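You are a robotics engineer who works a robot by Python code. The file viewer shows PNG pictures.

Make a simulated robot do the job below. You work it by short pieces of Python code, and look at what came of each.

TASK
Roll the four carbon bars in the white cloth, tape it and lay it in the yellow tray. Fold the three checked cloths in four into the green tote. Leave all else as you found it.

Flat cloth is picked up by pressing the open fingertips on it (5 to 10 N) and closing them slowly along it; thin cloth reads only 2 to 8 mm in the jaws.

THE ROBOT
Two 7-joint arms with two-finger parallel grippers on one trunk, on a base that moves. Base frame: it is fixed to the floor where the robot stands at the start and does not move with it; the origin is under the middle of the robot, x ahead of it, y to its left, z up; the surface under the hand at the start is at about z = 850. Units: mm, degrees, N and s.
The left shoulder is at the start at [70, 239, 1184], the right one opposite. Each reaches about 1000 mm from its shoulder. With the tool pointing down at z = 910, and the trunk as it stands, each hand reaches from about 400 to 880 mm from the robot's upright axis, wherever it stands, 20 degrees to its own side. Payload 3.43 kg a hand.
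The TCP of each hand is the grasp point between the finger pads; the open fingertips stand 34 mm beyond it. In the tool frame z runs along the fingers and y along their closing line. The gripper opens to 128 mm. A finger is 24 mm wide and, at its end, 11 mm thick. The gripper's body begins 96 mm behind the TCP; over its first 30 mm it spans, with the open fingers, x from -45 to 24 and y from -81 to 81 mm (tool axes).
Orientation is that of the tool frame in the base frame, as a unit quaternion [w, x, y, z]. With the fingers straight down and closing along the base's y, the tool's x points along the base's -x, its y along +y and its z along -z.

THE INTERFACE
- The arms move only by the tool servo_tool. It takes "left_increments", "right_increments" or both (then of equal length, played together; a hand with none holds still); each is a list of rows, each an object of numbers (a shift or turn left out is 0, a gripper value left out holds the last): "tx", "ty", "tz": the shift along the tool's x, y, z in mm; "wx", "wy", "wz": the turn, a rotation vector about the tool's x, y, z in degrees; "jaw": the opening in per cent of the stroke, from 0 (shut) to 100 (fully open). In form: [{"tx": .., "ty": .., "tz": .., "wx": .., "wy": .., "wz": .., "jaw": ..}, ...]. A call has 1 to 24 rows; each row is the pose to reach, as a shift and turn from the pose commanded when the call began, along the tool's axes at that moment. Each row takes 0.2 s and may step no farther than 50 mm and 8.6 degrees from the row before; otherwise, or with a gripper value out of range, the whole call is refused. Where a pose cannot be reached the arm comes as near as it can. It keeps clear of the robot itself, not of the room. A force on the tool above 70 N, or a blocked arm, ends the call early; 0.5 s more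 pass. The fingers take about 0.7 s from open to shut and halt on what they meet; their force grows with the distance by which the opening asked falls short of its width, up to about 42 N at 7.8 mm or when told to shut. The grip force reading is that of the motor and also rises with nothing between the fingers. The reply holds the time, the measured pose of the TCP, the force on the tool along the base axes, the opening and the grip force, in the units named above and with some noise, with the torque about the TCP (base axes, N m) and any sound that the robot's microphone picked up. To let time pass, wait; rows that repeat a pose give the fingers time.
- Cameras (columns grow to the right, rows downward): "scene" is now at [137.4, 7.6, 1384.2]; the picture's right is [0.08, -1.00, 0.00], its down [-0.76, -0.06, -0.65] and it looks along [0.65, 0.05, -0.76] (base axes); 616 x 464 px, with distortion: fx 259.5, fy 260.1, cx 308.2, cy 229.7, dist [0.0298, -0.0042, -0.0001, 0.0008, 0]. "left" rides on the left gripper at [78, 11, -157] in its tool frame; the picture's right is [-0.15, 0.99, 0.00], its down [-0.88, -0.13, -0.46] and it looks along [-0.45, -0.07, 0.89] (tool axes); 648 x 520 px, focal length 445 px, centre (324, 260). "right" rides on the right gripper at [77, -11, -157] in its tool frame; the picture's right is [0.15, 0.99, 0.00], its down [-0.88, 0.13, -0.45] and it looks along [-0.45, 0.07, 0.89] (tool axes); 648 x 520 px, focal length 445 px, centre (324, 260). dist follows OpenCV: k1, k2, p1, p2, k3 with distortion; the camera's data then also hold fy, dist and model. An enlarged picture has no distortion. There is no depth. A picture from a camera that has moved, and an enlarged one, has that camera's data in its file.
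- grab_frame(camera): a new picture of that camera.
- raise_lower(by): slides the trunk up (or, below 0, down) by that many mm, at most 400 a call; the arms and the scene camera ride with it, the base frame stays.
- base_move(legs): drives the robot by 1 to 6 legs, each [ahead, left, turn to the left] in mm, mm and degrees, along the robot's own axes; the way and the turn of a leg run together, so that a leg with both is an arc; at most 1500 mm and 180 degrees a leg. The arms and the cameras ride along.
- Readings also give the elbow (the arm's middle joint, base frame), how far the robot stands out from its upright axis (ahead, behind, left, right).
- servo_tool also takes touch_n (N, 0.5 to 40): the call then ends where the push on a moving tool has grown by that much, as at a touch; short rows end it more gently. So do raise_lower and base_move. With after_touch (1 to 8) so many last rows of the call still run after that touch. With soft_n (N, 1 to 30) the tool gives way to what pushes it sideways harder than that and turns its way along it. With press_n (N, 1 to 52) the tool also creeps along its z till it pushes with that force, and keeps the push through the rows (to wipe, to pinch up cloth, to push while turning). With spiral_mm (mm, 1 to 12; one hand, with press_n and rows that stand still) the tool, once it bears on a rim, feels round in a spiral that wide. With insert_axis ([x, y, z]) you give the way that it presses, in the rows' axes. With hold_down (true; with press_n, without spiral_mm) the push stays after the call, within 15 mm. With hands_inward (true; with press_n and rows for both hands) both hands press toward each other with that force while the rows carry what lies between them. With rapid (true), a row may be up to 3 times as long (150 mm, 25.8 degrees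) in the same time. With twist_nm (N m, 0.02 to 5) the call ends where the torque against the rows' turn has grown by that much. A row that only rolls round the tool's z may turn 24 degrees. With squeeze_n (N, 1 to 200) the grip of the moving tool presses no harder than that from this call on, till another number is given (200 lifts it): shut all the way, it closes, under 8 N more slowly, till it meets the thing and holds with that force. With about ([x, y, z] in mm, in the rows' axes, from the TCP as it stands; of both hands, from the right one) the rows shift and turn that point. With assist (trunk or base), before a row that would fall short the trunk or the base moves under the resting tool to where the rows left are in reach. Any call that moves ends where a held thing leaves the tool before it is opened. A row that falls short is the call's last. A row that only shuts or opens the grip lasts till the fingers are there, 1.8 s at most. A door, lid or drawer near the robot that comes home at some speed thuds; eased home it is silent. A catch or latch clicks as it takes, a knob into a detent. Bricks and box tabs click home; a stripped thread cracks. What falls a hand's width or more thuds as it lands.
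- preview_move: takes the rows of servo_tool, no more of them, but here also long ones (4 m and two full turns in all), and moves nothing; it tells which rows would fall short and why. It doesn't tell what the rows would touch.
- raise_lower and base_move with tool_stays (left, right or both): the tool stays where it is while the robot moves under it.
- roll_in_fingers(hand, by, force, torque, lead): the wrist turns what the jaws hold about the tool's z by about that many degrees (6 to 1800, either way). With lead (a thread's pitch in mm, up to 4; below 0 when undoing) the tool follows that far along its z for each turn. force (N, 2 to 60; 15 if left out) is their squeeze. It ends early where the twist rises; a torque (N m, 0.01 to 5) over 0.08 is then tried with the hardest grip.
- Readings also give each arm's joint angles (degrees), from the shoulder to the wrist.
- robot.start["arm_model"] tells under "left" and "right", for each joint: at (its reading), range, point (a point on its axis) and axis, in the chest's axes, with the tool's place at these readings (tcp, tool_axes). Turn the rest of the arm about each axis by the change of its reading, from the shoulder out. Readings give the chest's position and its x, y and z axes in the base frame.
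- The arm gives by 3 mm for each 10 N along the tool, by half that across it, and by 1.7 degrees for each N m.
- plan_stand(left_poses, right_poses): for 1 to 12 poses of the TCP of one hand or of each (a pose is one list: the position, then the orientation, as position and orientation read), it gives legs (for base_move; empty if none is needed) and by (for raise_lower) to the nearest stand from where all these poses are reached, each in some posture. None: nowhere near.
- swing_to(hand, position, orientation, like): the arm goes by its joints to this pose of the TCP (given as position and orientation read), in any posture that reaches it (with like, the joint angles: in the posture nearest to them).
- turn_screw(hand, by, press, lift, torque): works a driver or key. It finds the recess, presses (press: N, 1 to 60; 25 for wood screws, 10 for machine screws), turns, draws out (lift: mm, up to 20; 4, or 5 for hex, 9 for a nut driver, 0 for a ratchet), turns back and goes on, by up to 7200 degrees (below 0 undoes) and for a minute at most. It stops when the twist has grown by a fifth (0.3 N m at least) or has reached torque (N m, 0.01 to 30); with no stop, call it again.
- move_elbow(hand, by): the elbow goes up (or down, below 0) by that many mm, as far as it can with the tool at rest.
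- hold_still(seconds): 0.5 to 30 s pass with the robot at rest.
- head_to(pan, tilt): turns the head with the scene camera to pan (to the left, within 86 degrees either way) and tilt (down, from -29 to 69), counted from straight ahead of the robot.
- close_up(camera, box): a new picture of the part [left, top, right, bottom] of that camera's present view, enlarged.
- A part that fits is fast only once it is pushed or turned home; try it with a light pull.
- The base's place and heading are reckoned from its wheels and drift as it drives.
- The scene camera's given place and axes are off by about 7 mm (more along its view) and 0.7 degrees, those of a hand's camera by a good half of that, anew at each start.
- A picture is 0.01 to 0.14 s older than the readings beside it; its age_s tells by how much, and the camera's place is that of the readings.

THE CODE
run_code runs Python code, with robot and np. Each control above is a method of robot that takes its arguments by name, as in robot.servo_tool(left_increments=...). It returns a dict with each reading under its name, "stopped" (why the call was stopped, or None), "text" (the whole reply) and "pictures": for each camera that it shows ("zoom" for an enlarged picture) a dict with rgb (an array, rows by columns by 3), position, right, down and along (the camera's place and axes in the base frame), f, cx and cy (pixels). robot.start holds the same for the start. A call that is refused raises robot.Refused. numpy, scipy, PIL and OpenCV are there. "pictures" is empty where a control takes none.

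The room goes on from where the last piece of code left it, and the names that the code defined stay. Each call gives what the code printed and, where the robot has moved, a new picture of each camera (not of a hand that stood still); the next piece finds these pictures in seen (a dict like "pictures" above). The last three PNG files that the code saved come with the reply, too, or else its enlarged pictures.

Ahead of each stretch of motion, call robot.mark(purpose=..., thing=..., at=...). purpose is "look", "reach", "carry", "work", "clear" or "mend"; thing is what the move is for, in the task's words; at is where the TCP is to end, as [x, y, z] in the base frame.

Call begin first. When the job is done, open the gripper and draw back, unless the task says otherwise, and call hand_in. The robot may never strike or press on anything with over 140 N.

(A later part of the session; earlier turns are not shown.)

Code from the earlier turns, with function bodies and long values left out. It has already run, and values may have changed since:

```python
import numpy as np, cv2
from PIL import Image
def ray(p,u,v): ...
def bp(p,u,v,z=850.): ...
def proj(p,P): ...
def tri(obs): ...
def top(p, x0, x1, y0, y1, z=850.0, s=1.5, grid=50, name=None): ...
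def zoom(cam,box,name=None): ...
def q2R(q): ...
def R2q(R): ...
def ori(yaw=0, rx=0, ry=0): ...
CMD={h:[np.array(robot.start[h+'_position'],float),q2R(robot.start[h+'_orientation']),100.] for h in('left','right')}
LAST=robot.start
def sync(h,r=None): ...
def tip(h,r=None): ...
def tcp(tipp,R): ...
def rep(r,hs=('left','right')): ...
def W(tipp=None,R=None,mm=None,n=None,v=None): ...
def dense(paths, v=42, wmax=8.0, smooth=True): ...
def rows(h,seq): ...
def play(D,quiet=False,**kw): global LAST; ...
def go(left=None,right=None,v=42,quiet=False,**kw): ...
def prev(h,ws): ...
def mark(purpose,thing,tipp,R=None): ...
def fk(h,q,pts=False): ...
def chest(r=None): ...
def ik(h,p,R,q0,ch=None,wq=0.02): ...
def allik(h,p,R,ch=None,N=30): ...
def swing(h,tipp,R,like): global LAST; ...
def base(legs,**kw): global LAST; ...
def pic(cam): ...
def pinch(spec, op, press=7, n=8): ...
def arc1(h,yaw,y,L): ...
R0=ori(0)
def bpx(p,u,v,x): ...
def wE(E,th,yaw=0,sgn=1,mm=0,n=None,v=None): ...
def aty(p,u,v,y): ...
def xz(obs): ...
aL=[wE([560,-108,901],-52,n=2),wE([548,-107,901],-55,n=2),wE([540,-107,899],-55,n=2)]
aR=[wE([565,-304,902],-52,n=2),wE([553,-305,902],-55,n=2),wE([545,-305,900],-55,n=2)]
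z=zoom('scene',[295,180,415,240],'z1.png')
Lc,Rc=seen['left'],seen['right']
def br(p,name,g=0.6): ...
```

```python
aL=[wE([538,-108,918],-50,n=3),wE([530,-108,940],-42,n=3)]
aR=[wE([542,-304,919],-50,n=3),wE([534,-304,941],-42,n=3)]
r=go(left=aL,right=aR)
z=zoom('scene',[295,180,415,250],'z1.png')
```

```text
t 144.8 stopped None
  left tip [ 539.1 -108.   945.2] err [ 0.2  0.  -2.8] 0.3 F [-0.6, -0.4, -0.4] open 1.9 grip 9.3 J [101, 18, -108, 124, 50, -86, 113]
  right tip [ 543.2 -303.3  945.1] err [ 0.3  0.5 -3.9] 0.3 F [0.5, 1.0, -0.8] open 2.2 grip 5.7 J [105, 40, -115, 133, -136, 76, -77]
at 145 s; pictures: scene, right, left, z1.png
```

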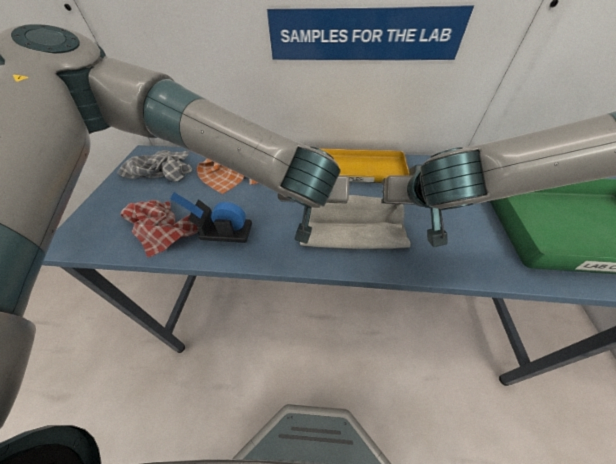

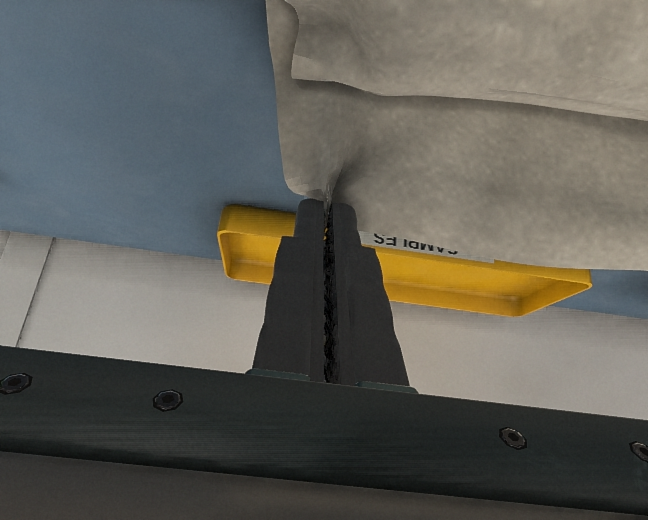

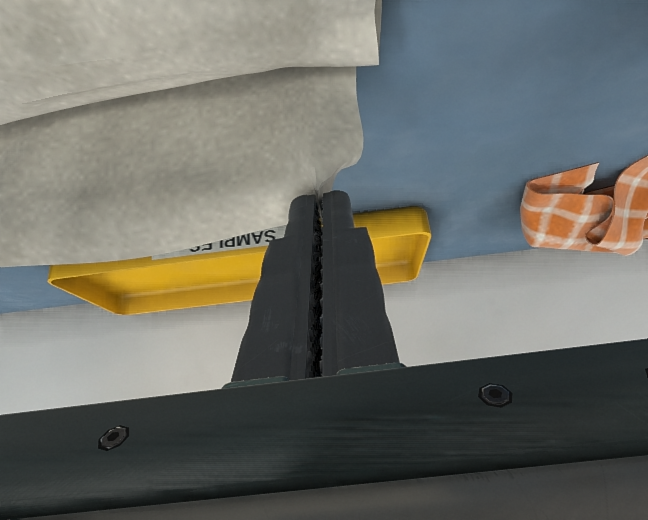

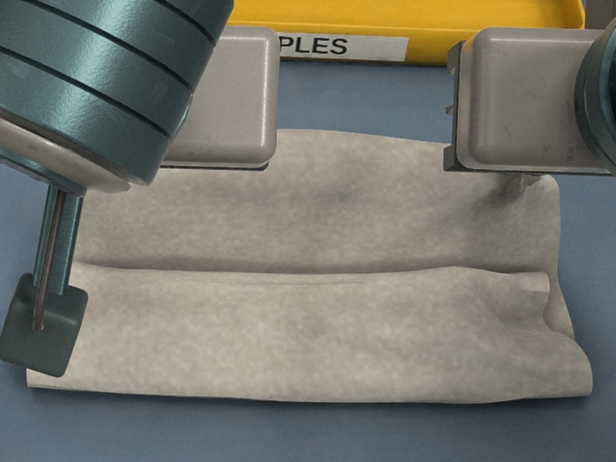

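```python
Lc,Rc=seen['left'],seen['right']
print('flap edge',xz([(z,300,129),(Lc,100,261),(Rc,560,266)]))
print('crest',xz([(z,300,273),(Lc,100,102),(Rc,560,108)]))
print('bar edge',xz([(z,300,284),(Lc,100,87),(Rc,560,98)]))
print('near silhouette',bp(z,[30,300,590],[388,402,396],z=857).round())
br(zoom('scene',[290,190,420,260]),'z1.png',0.9);br(zoom('right',[230,0,648,280]),'z2.png');
```

```text
flap edge (array([544.5, 949.4]), [-196, -220, -190])
crest (array([502.1, 893.7]), [-202, -200, -211])
bar edge (array([470. , 920.1]), [-197, -178, -235])
near silhouette [[ 450.  -74.  857.]
 [ 452. -205.  857.]
 [ 466. -346.  857.]]
at 145 s; pictures: z1.png, z2.png
```

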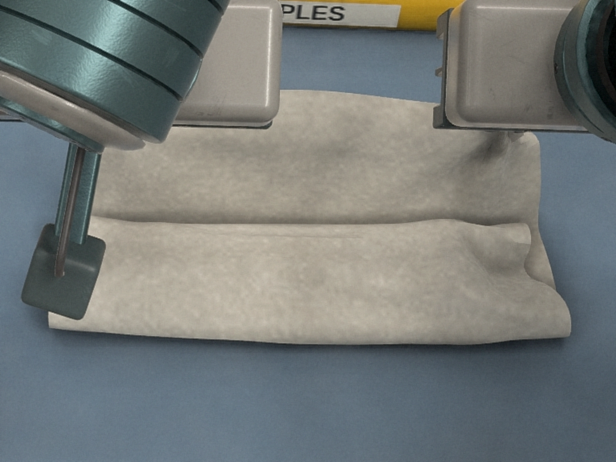

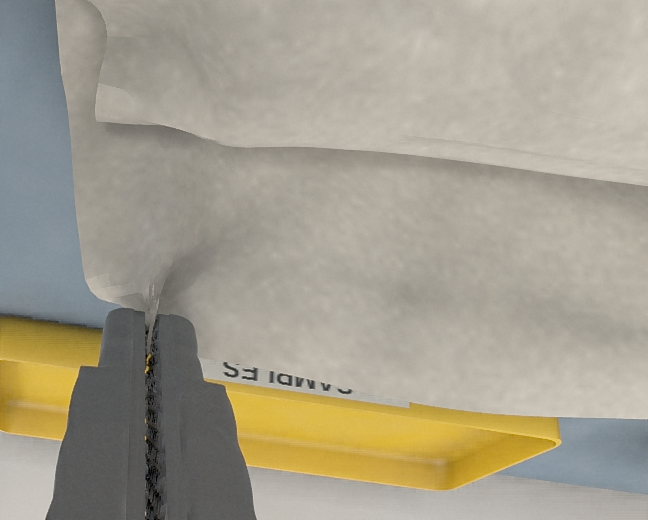

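```python
aL=[wE([526,-108,918],-36,n=2),wE([512,-108,904],-36,n=2)]
aR=[wE([531,-304,919],-36,n=2),wE([518,-304,905],-36,n=2)]
r=go(left=aL,right=aR)
z=zoom('scene',[295,185,415,260],'z1.png')
```

```text
t 146.5 stopped None
  left tip [ 521.8 -108.   907.5] err [ 0.2  0.1 -3.6] 0.3 F [-0.2, 0.0, 0.4] open 2.2 grip 9.0 J [99, 18, -109, 123, 53, -83, 112]
  right tip [ 528.1 -303.9  908.9] err [ 0.5  0.2 -3.1] 0.4 F [0.6, 0.8, 0.0] open 2.2 grip 5.4 J [103, 40, -116, 131, -132, 74, -78]
at 146 s; pictures: scene, right, left, z1.png
```

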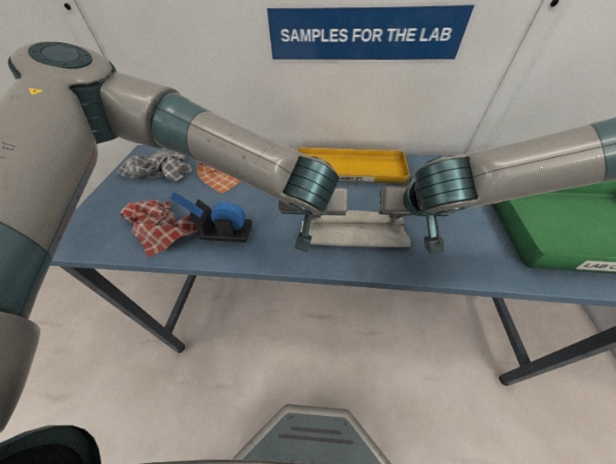

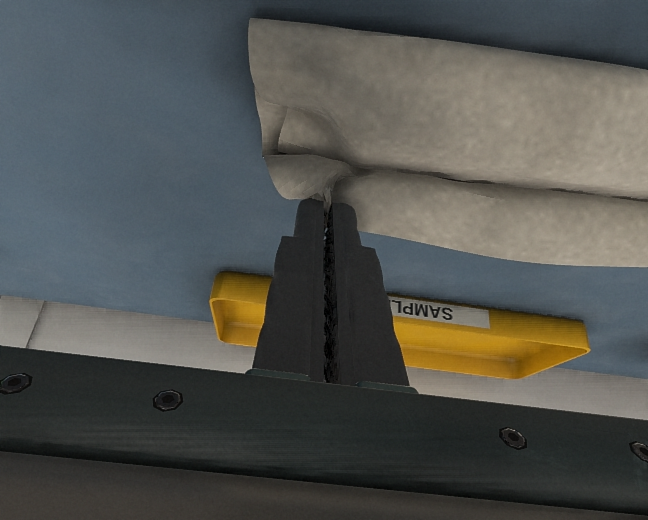

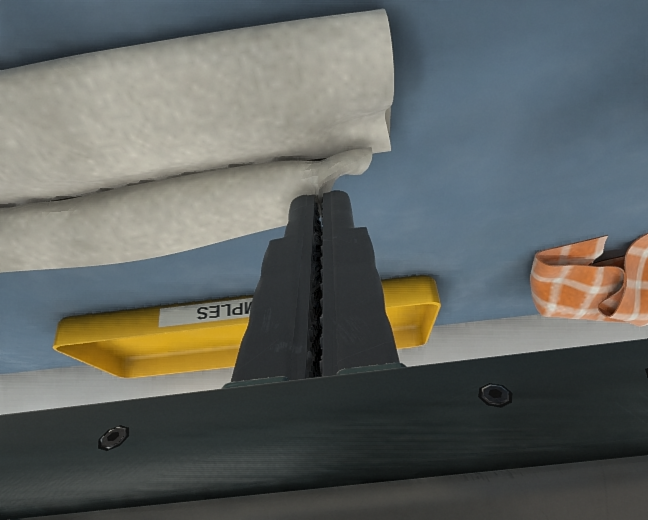

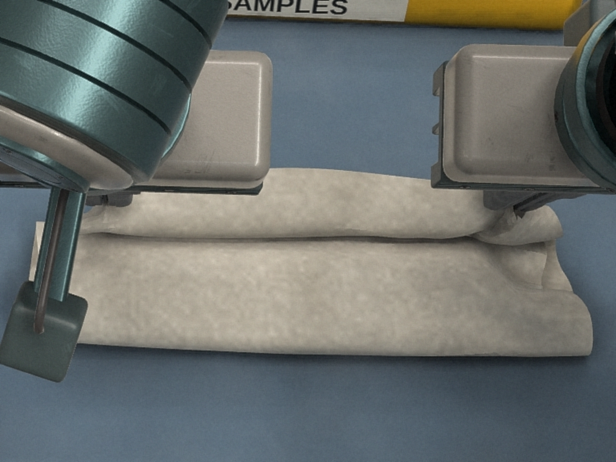

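```python
print('near',bp(z,[100,300,585],[345,353,355],z=857).round(),'line',bp(z,300,238,z=880).round())
aL=[wE([494,-107,902],-44,n=2),wE([480,-107,895],-48,n=3)]
aR=[wE([501,-305,903],-44,n=2),wE([488,-305,896],-48,n=3)]
p1=prev('left',aL);p2=prev('right',aR)
```

```text
near [[ 455. -108.  857.]
 [ 457. -205.  857.]
 [ 466. -343.  857.]] line [ 512. -204.  880.]
left every row is in reach
right every row is in reach
at 146 s; pictures: scene
```

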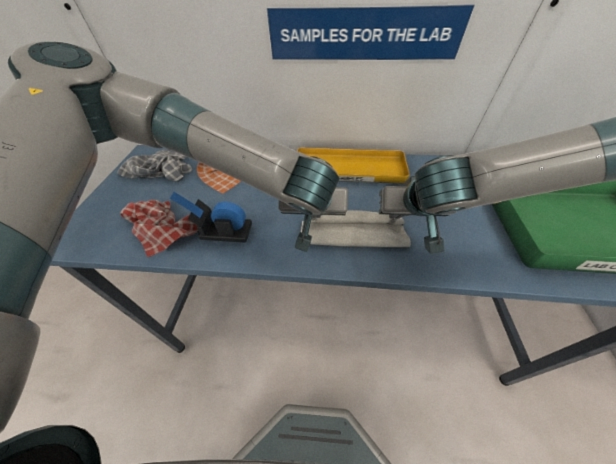

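```python
mark('work','white cloth',aL[-1]['p'],aL[-1]['R'])
r=go(left=aL,right=aR)
z=zoom('scene',[295,195,415,270],'z1.png')
```

```text
t 148.0 stopped None
  left tip [ 488.1 -107.5  900.9] err [ 0.  -0.4 -3.1] 0.3 F [-0.1, -1.2, 0.2] open 2.2 grip 8.8 J [95, 13, -114, 132, 37, -97, 126]
  right tip [ 495.9 -304.8  901.5] err [ 0.   0.1 -3.3] 0.4 F [1.0, 1.7, -0.8] open 2.2 grip 5.2 J [97, 39, -120, 142, -153, 87, -66]
at 148 s; pictures: scene, right, left, z1.png
```

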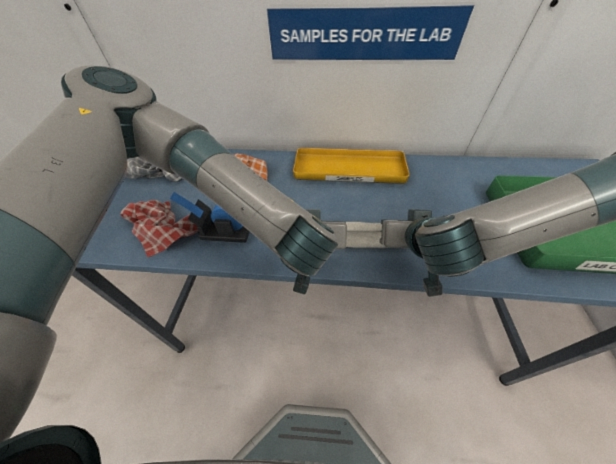

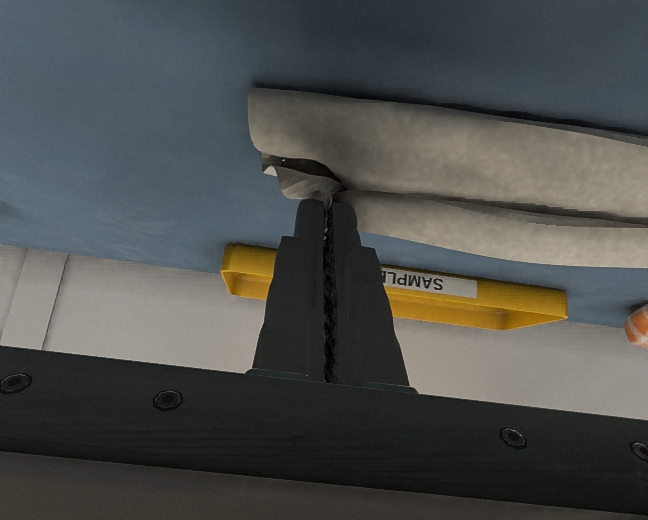

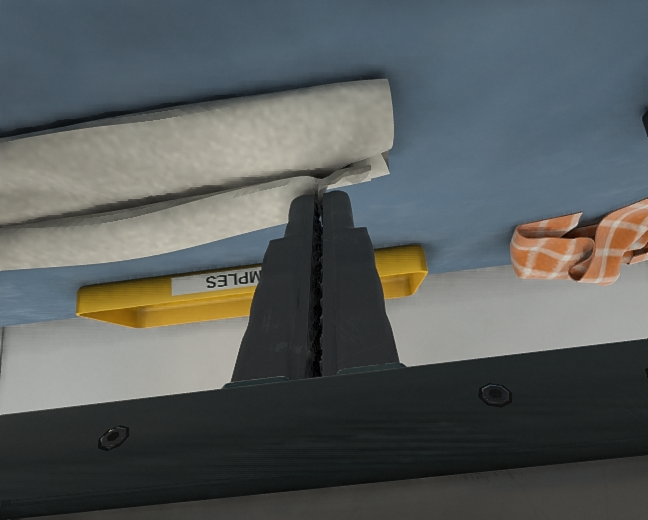

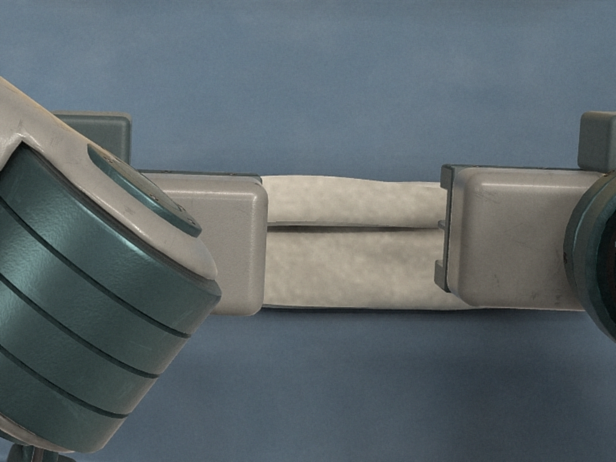

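```python
br(zoom('left',[130,70,420,290]),'z1.png');br(zoom('right',[230,70,520,290]),'z2.png');
print('near',bp(z,350,308,z=857).round(),'fold',bp(z,350,227,z=892).round(),'edge',bp(z,330,177,z=915).round())
```

```text
near [ 455. -229.  857.] fold [ 477. -225.  892.] edge [ 488. -213.  915.]
at 148 s; pictures: z1.png, z2.png
```

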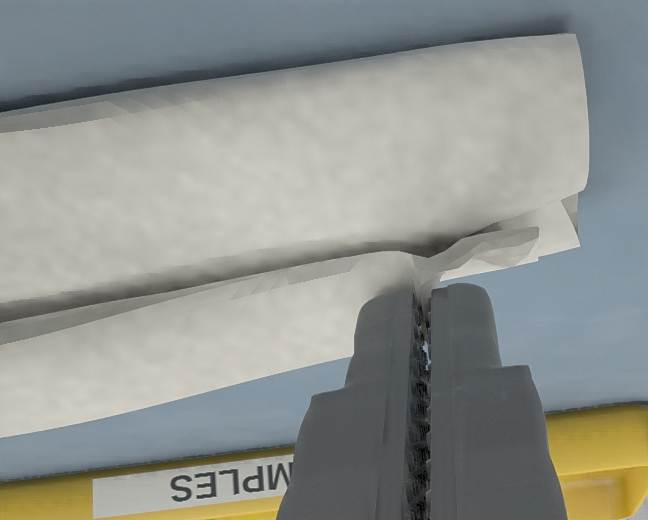

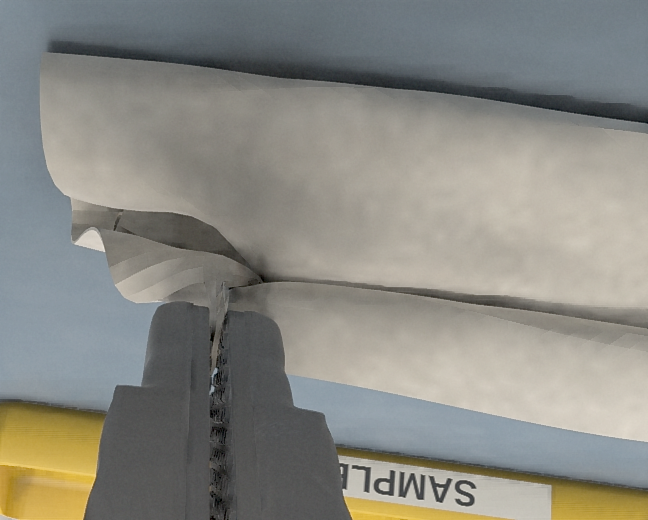

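```python
go(left=[wE([481,-111,887],-48,n=3)],right=[wE([489,-301,888],-48,n=3)],quiet=True)
mark('clear','white cloth',[470,-60,950],R0)
r=go(left=[wE([481,-105,887],-48,mm=14,n=3),wE([464,-100,900],-44,mm=20,n=2),W([480,-70,950],ori(0,0,-10),30)],
     right=[wE([489,-307,888],-48,mm=14,n=3),wE([474,-312,902],-44,mm=20,n=2),W([485,-335,950],ori(0,0,-10),30)])
z=zoom('scene',[290,195,420,270],'z1.png')
```

```text
t 152.1 stopped None
  left tip [479.6 -70.  946.3] err [-0.4  0.2 -3.7] 0.4 F [-0.6, 0.6, 0.1] open 31.1 grip 0.1 J [102, 25, -100, 115, 88, -80, 90]
  right tip [ 484.9 -334.7  946.5] err [ 0.   0.2 -3.5] 0.3 F [-0.4, 0.1, 0.1] open 29.6 grip 0.1 J [112, 43, -114, 120, -90, 72, -105]
at 152 s; pictures: scene, right, left, z1.png
```

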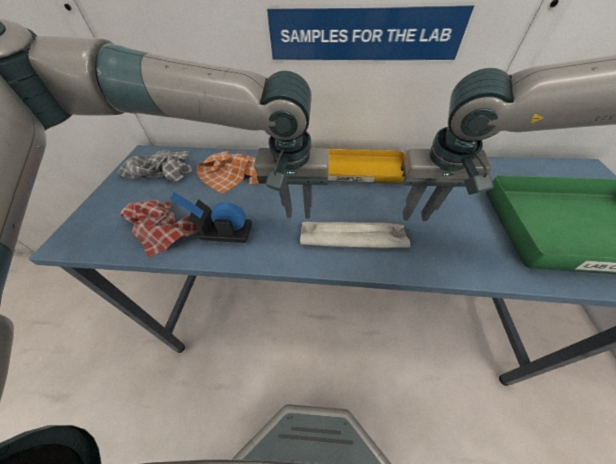

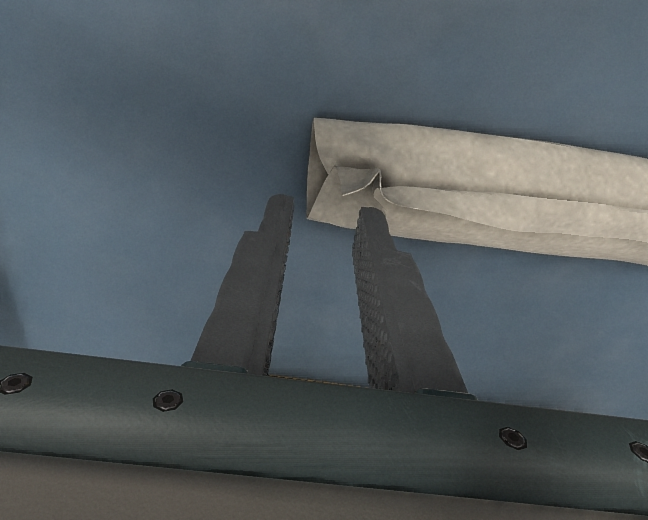

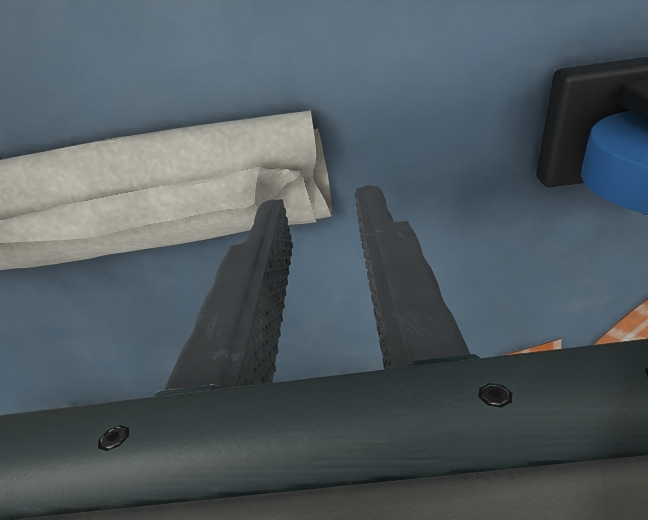

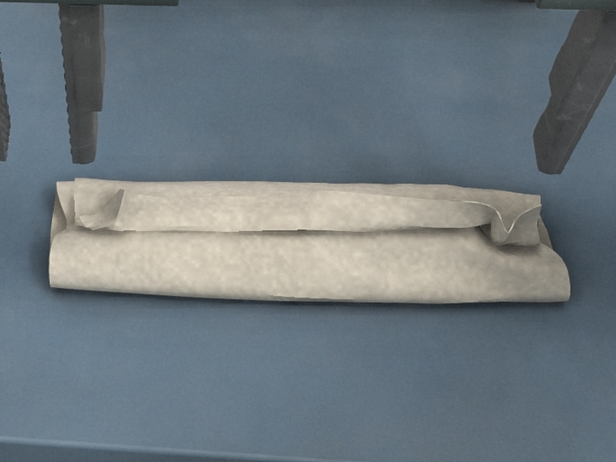

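```python
P6=dict(seen);Lc,Rc=seen['left'],seen['right']
zl_=zoom('left',[0,90,340,290],'z1.png');zr_=zoom('right',[300,90,648,290],'z2.png');zs_=zoom('scene',[320,212,390,258],'z3.png')
```

```text
at 152 s; pictures: z1.png, z2.png, z3.png
```

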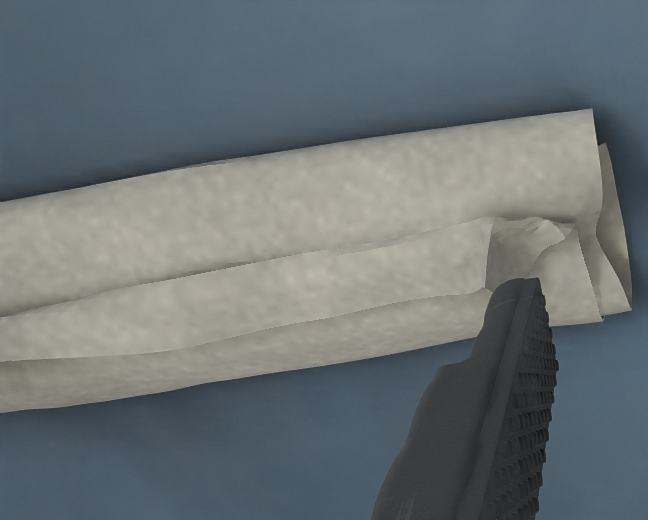

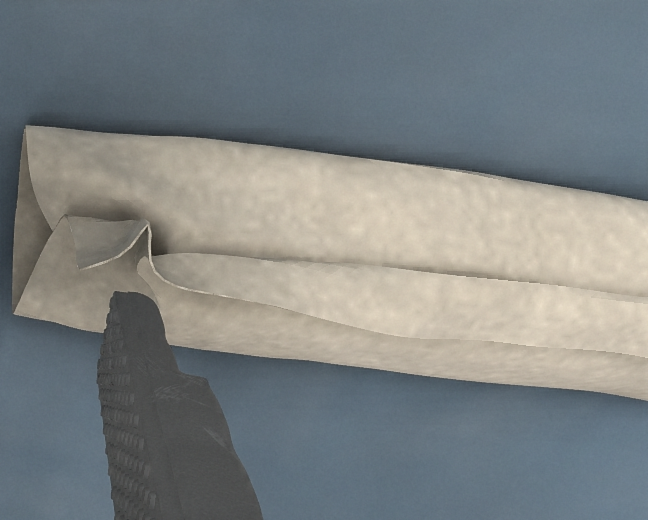

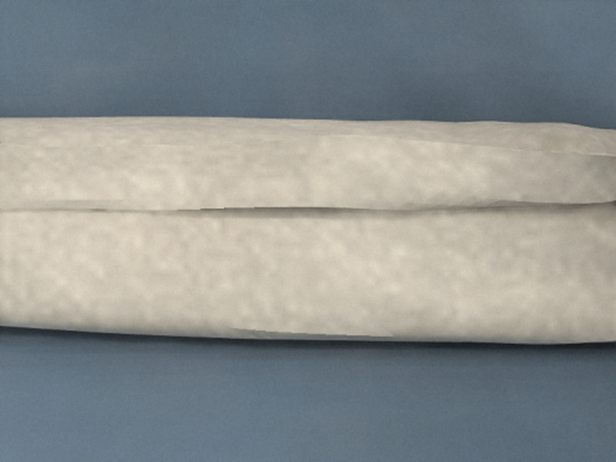

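```python
HOFF={'left':np.array([-2.5,1.,0]),'right':np.array([2.5,.5,0])}
def cor(p,h,r=None):
    r=r or LAST;q=dict(p);q['position']=np.array(p['position'])+q2R(r[h+'_orientation']).apply(HOFF[h]);return q
a,b=cor(zl_,'left'),cor(zr_,'right')
for nm,u,v,w in [('bar edge',(205,166),(450,171),(310,333)),('hem fold',(200,275),(450,275),(300,208)),('free edge',(180,349),(450,338),(330,137)),('far sil',(180,388),(450,378),(300,119))]:
    print(nm,xz([(a,*u),(b,*v),(zs_,*w)]))
print('bar edge ends',tri([(a,170,171),(b,392,163),(zs_,390,336)]),tri([(a,228,160),(b,502,179),(zs_,235,329)]))
print('pleat peak',tri([(b,148,221),(z,510,232)]),'corner',tri([(b,79,268),(z,540,207)]))
print('left pleat',tri([(a,486,288),(z,124,190)]),'far-left corner',tri([(a,603,321),(z,76,179)]))
print('far sil at 860',bp(a,180,388,z=860).round(),bp(b,450,378,z=860).round(),'near sil',bp(a,205,163,z=858).round(),bp(b,450,168,z=858).round())
```

```text
bar edge (array([461.2, 851.9]), [-202, -204, -211])
hem fold (array([487.7, 875.7]), [-206, -200, -206])
free edge (array([507.2, 885.2]), [-217, -194, -214])
far sil (array([542.9, 853.1]), [-247, -165, -211])
bar edge ends (array([ 463.5, -224.2,  846.9]), [7.6, 3.7, 10.2]) (array([ 458. , -188.6,  858.2]), [0.8, 2.1, 1.4])
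pleat peak (array([ 475.4, -306.3,  897.8]), [0.4, 0.4]) corner (array([ 493.2, -323.8,  898.5]), [0.2, 0.2])
left pleat (array([ 495.5, -109.7,  892.8]), [1.5, 1.5]) far-left corner (array([540.3, -80.1, 849.1]), [1.3, 1.3])
far sil at 860 [ 539. -243.  860.] [ 538. -171.  860.] near sil [ 457. -197.  858.] [ 459. -206.  858.]
at 152 s; pictures: none, as the robot has not moved
```

```python
br(zoom('left',[245,100,385,235]),'z1.png',0.8);br(zoom('right',[270,105,410,240]),'z2.png',0.8);br(zoom('scene',[290,215,340,255]),'z3.png',0.8)
```

```text
at 152 s; pictures: z1.png, z2.png, z3.png
```

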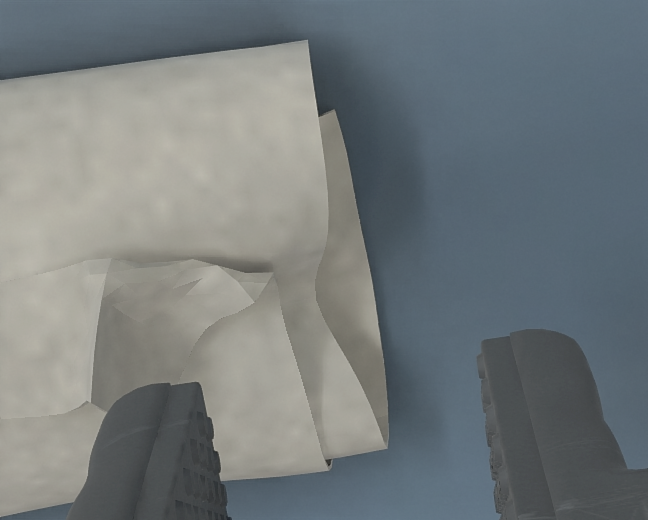

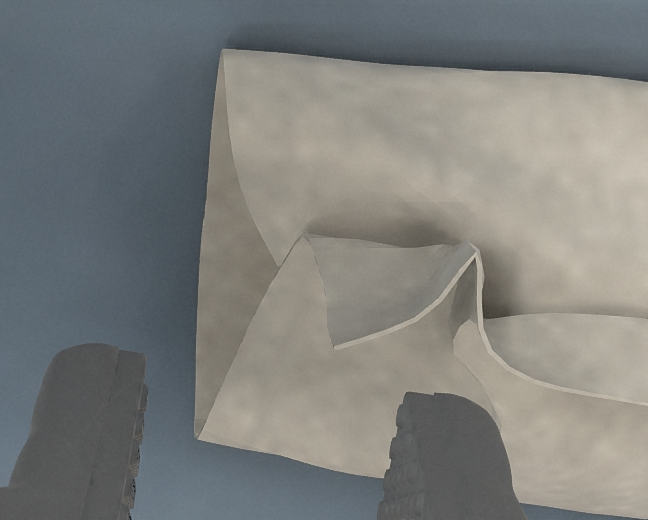

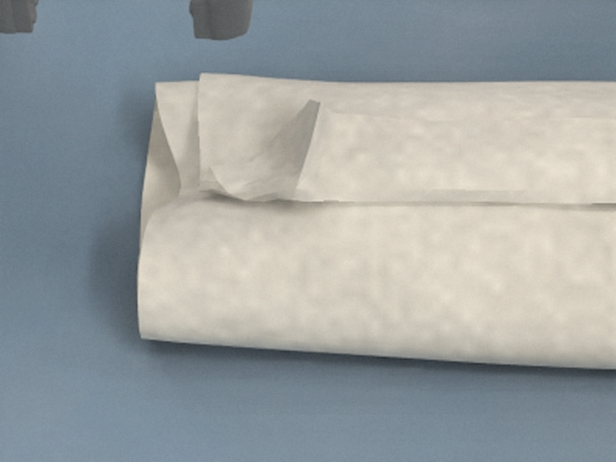

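```python
RT=ori(0,-41,0);u=np.array([0,.66,.75]);u/=np.linalg.norm(u)
Fe=np.array([491,233,975.])
mark('reach','tape',Fe-u*16,RT)
base([[85,-20,0]])
ws=[W([530,20,1020],ori(0,-8,-4),30),W([497,190,1045],ori(0,-30,0)),W(Fe+u*45+[0,0,12],RT)]
p=prev('left',ws)
if 'every row' in p['text']: r=go(left=ws)
```

```text
[3.8, -149.2, -0.0] None
left every row is in reach
t 156.4 stopped None
  left tip [ 490.5  264.5 1020.8] err [-0.4  2.  -0.1] 0.4 F [-1.5, 1.9, 0.7] open 31.1 grip 0.2 J [93, 83, -86, 101, 131, -83, 17]
at 156 s; pictures: scene, right, left
```

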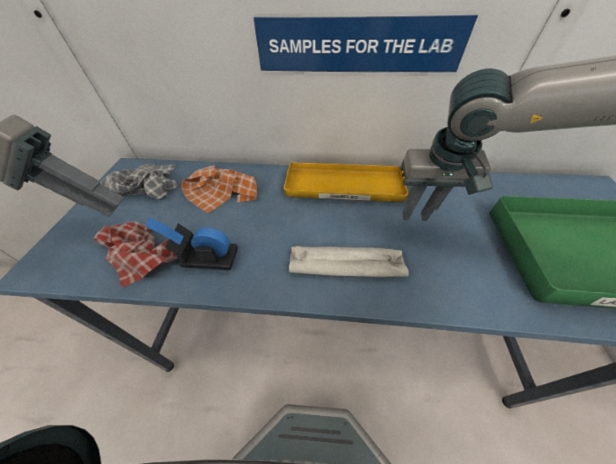

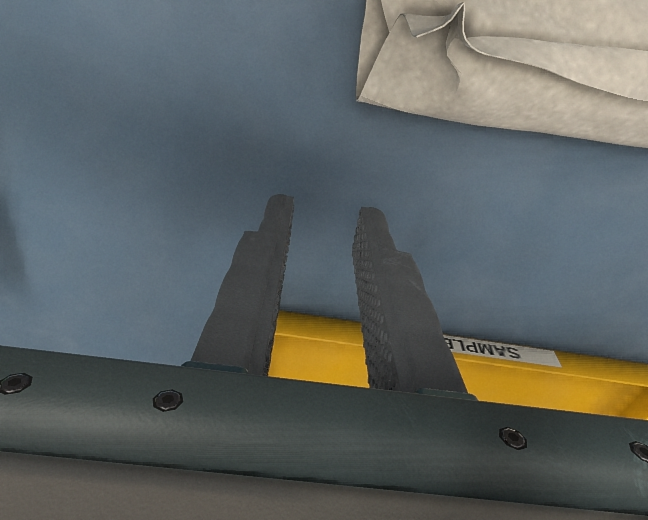

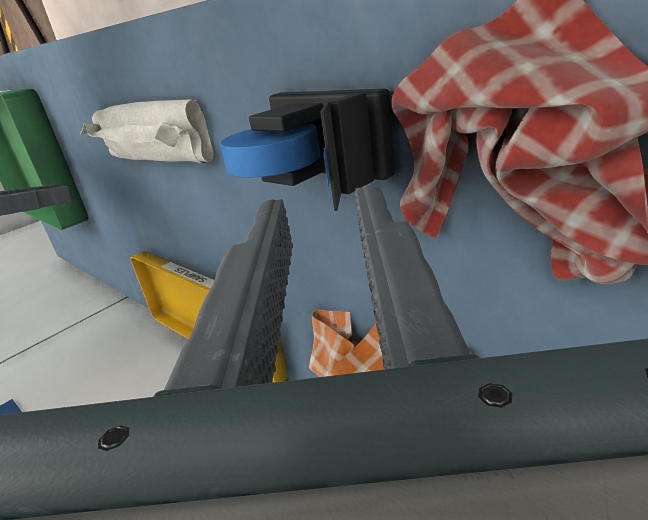

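```python
P7=dict(seen);R7=LAST
a=cor(zoom('left',[275,95,405,225],'z1.png'),'left');s_=zoom('scene',[135,205,215,270],'z2.png');br(zoom('left',[120,80,240,180]),'z3.png',0.9)
```

```text
at 156 s; pictures: z1.png, z2.png, z3.png
```

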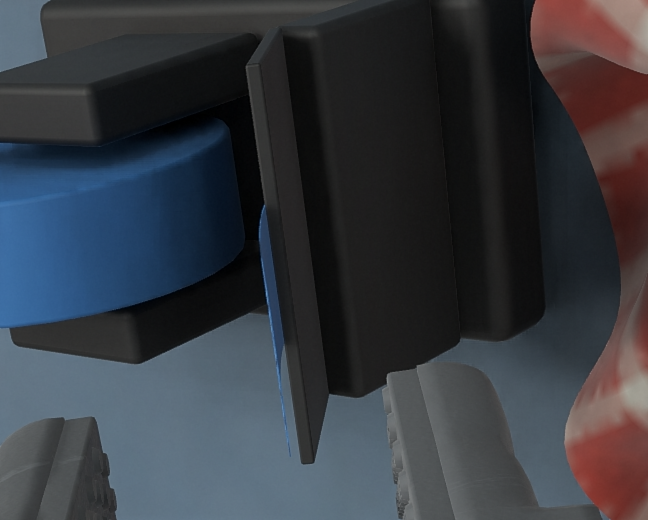

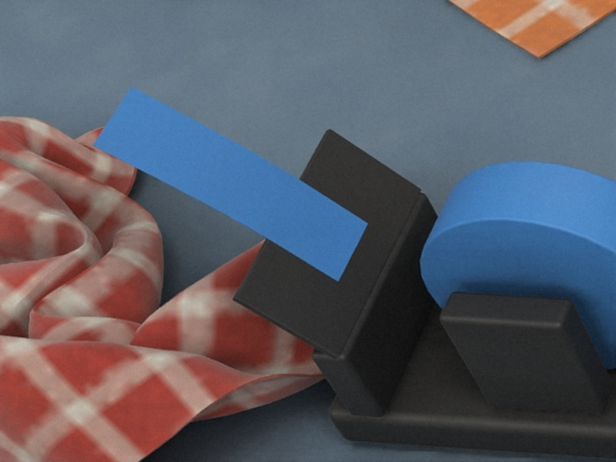

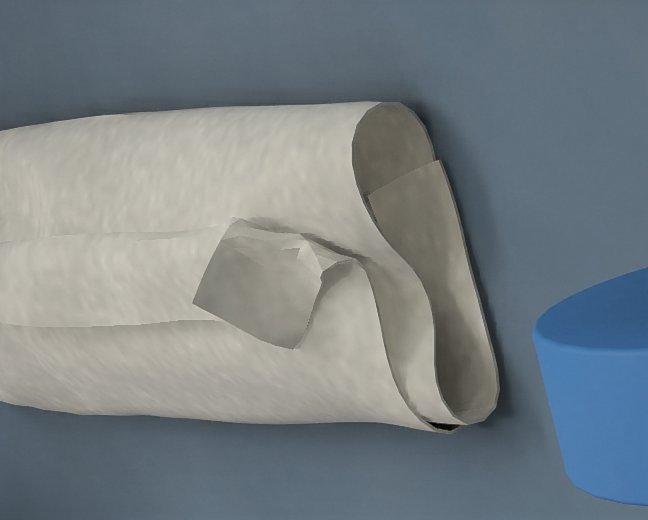

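```python
print('free far',tri([(a,290,457),(s_,131,88)]))
print('plate far',tri([(a,301,463),(s_,327,130)]),'near',tri([(a,247,66),(s_,234,298)]))
print('plate low near',tri([(a,276,28),(s_,340,355)]))
pf=tri([(a,290,457),(s_,131,88)])[0]
def atx(p,u,v,x): return bpx(p,[u],[v],x)[0]
print('free near',atx(s_,94,147,pf[0]-24).round(1),'att far',atx(s_,367,225,pf[0]).round(1),'att near',atx(s_,339,281,pf[0]-24).round(1))
Rl=q2R(LAST['left_orientation']);print('in tool',Rl.inv().apply(pf-tip('left')).round(1))
```

```text
free far (array([505. , 228.1, 971.6]), [4.5, 4.5])
plate far (array([527. , 191.8, 930.7]), [4.2, 4.2]) near (array([457.4, 192. , 930.4]), [3.5, 3.5])
plate low near (array([458. , 171.3, 899.8]), [2.4, 2.4])
free near [481.  232.5 964.7] att far [505.  181.2 902.7] att near [481.  180.6 903.6]
in tool [-14.7   5.1  60.9]
at 156 s; pictures: none, as the robot has not moved
```

```python
t0=tip('left')
def at_tool(p,u,v,zt):
    d=Rl.inv().apply(ray(p,u,v)[0]);o=Rl.inv().apply(p['position']-t0);return o+d*(zt-o[2])/d[2]
print(at_tool(a,290,457,61).round(1))
for zt in(105,110,115,120): print(zt,at_tool(a,301,463,zt).round(1),at_tool(a,247,66,zt).round(1))
ff=at_tool(a,290,457,60);fc=t0+Rl.apply(ff+[12,0,0]);print('free end centre',fc.round(1))
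go(left=[W(fc+u*12,RT,24,v=30)],quiet=True)
r=go(left=[W(fc-u*15,RT,24,v=14)])
a=zoom('left',[255,110,395,260],'z1.png');s_=zoom('scene',[125,195,205,260],'z2.png')
```

```text
[-18.9   3.   61. ]
105 [-36.8   3.1 105. ] [ 31.2   3.8 105. ]
110 [-38.7   3.  110. ] [ 30.4   3.6 110. ]
115 [-40.6   2.8 115. ] [ 29.7   3.5 115. ]
120 [-42.5   2.7 120. ] [ 28.9   3.3 120. ]
free end centre [496.8 227.2 973.7]
t 158.8 stopped None
  left tip [496.  217.2 962. ] err [-0.6  0.  -0.5] 0.4 F [-0.8, 2.2, 1.1] open 24.4 grip 0.0 J [90, 81, -92, 106, 128, -72, 18]
at 159 s; pictures: scene, left, z1.png, z2.png
```

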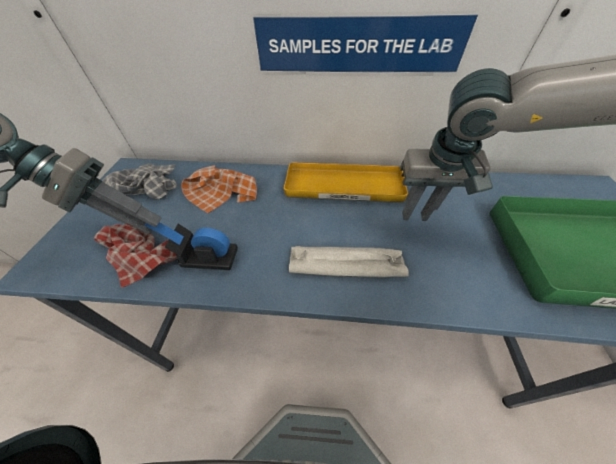

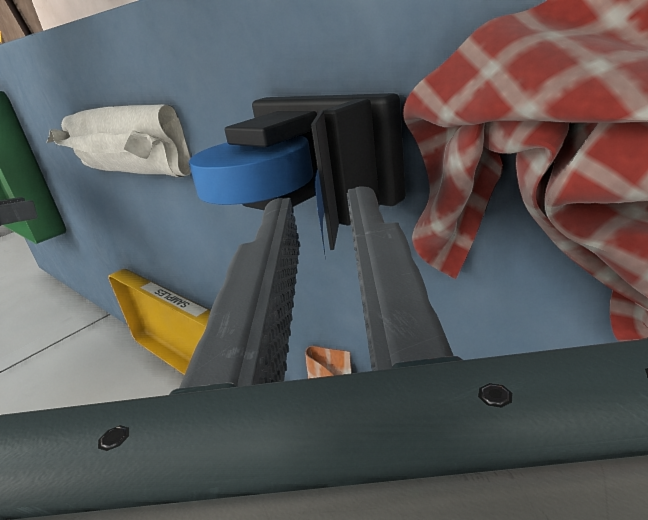

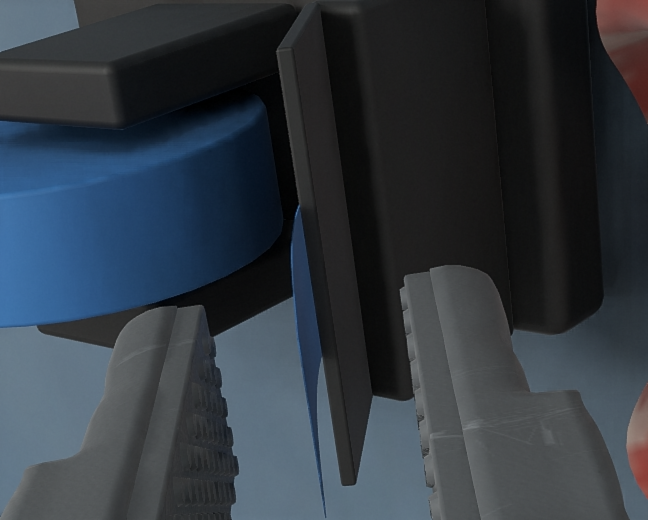

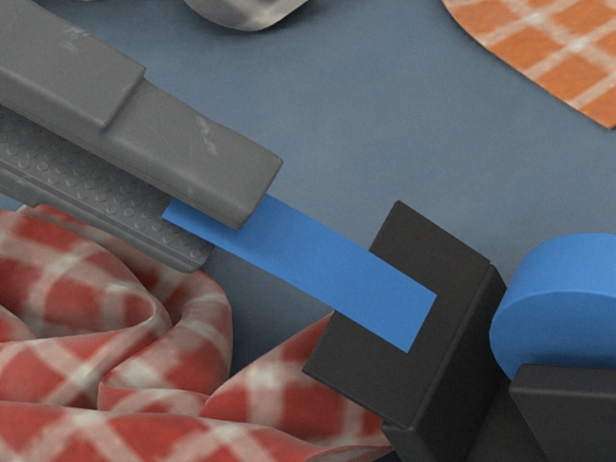

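```python
r=go(left=[W(mm=0),W(n=1)])
n_=np.array([0,.75,-.66]);t1=CMD['left'][0]+CMD['left'][1].apply([0,0,34])
mark('carry','tape',t1-n_*30+u*25,RT)
r=go(left=[W(t1-n_*14+u*2,RT,n=4),W(t1-n_*30+u*18,RT,n=4)],touch_n=10)
a=zoom('left',[235,60,435,260],'z1.png');s_=zoom('scene',[125,180,225,270],'z2.png')
```

```text
t 159.6 stopped None
  left tip [496.4 216.9 962.6] err [-0.3 -0.2 -0. ] 0.4 F [-0.9, 1.4, 1.2] open 1.5 grip 42.1 J [90, 81, -92, 106, 128, -72, 18]
STOP: stopped in row 6 (left hand): the force on the tool changed by as much as was asked; the commanded pose now lies on the row's line, as far along as the tool got
t 161.3 stopped stopped in row 6 (left hand): the force on the tool changed by as much as was asked; the commanded pose now lies on the row's line, as far along as the tool got
  left tip [496.5 208.6 969.1] err [0. 0. 0.] 0.0 F [-1.3, 2.1, 0.8] open 1.5 grip 42.3 J [90, 80, -92, 107, 128, -72, 20]
at 161 s; pictures: scene, left, z1.png, z2.png
```

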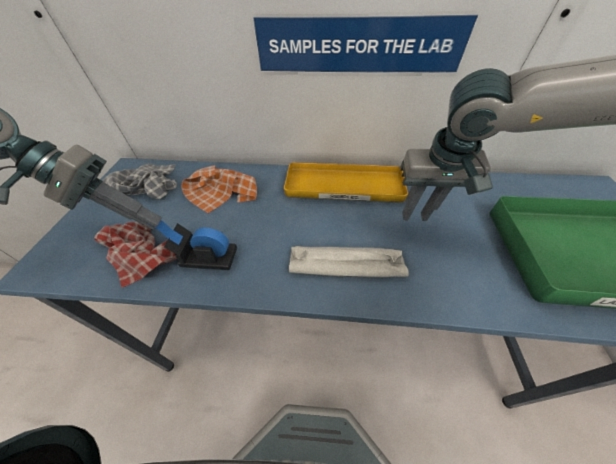

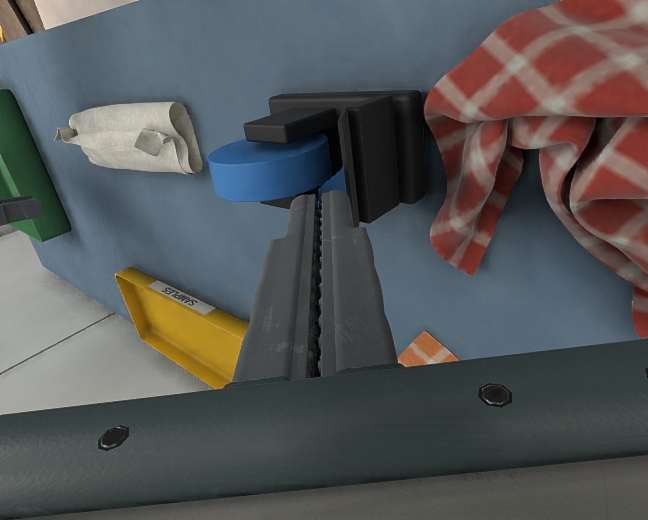

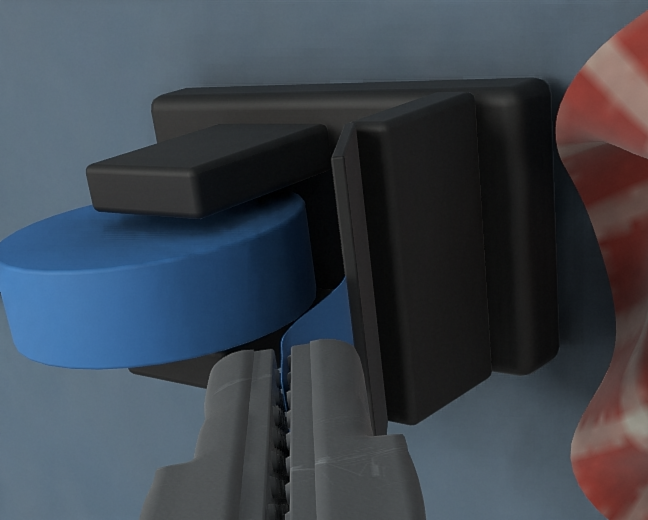

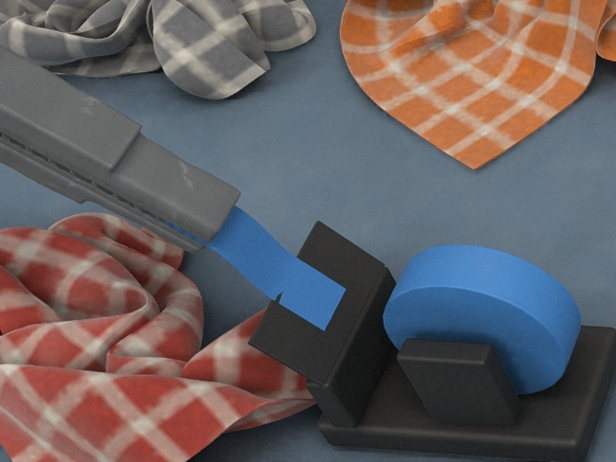

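```python
B0=np.array([496.5,190,928.])
def pe(e,r_): return B0+r_*np.array([0,np.cos(np.radians(e)),np.sin(np.radians(e))])
go(left=[W(pe(85,43),ori(0,-30,0),n=2),W(pe(105,43),ori(0,-18,0),n=2),W(pe(125,43),ori(0,-8,0),n=2)],quiet=True)
r=go(left=[W([496.5,146,968],ori(0,-4,0),n=5),W([496.5,126,975],ori(0,0,0),n=5)],touch_n=10)
s_=zoom('scene',[150,180,260,275],'z2.png')
```

```text
t 166.0 stopped None
  left tip [496.6 125.9 975.3] err [ 0.  -0.2  0.3] 0.2 F [-0.6, 0.4, 0.6] open 1.5 grip 42.1 J [102, 56, -94, 124, 99, -91, 68]
at 166 s; pictures: scene, left, z2.png
```

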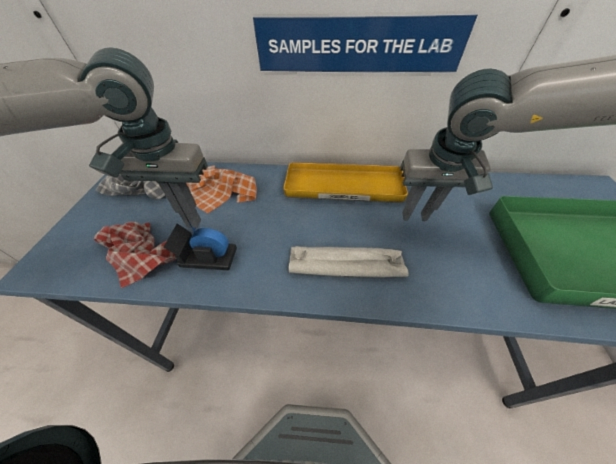

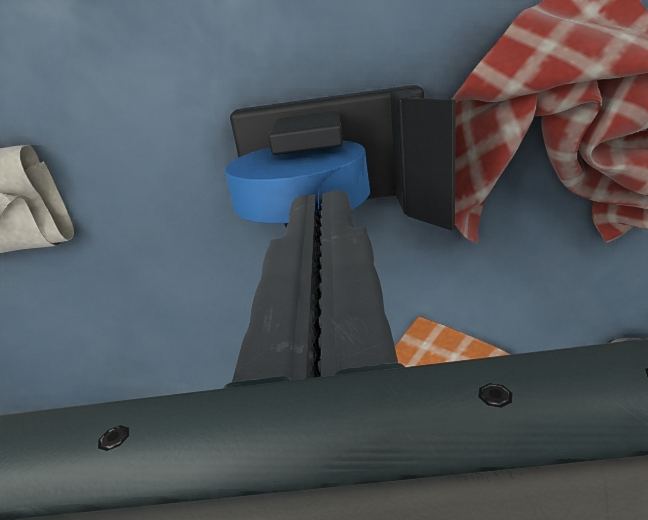

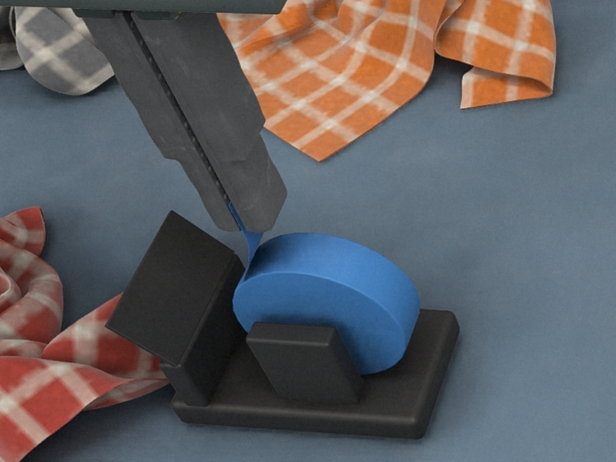

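```python
RTa=ori(-90,0,35)
wl=[W([496.5,130,1025],ori(-8)),W([520,-20,1020],ori(-60,0,10)),W([520,-203,975],RTa)]
wr=[None,W([470,-345,960],ori(0,0,-10),15),W([440,-320,945],ori(0,10,-15),0)]
p=prev('left',wl);p2=prev('right',wr[1:])
if 'every row' in p['text'] and 'every row' in p2['text']:
    mark('carry','tape',wl[-1]['p'],RTa)
    r=go(left=wl,right=wr)
    s_=zoom('scene',[280,190,420,295],'z2.png')
```

```text
left every row is in reach
right right hand would fall short: row 2 (row 2: joint 4 at its end (1 is at the shoulder); short by 13.0 mm and 4.0 degrees; the last pose is in reach with the trunk moved by -100.0 mm; with assist the robot looks for a place from which the rows are in reach)
at 166 s; pictures: scene
```

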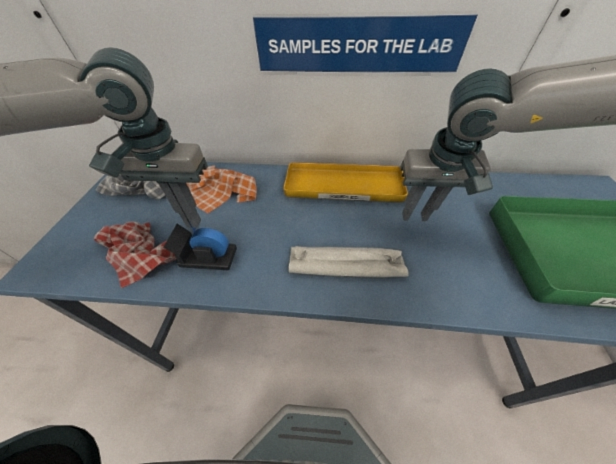

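```python
wr=[None,W([520,-345,955],ori(0,4,-8),15),W([470,-310,935],ori(0,10,-5),0)]
p2=prev('right',wr[1:])
if 'every row' in p2['text']:
    mark('carry','tape',wl[-1]['p'],RTa)
    r=go(left=wl,right=wr)
    s_=zoom('scene',[280,190,420,295],'z2.png')
```

```text
right every row is in reach
t 169.5 stopped None
  left tip [ 520.5 -203.7  974.5] err [ 0.4 -0.6 -0.5] 0.5 F [-0.3, 0.1, 0.7] open 1.5 grip 41.6 J [92, 5, -90, 71, 124, -103, -19]
  right tip [ 468.8 -309.7  936.3] err [-1.3  0.3  1.3] 0.1 F [0.2, -0.7, 0.4] open 0.0 grip 33.0 J [111, 47, -111, 134, -88, 66, -94]
at 170 s; pictures: scene, right, left, z2.png
```

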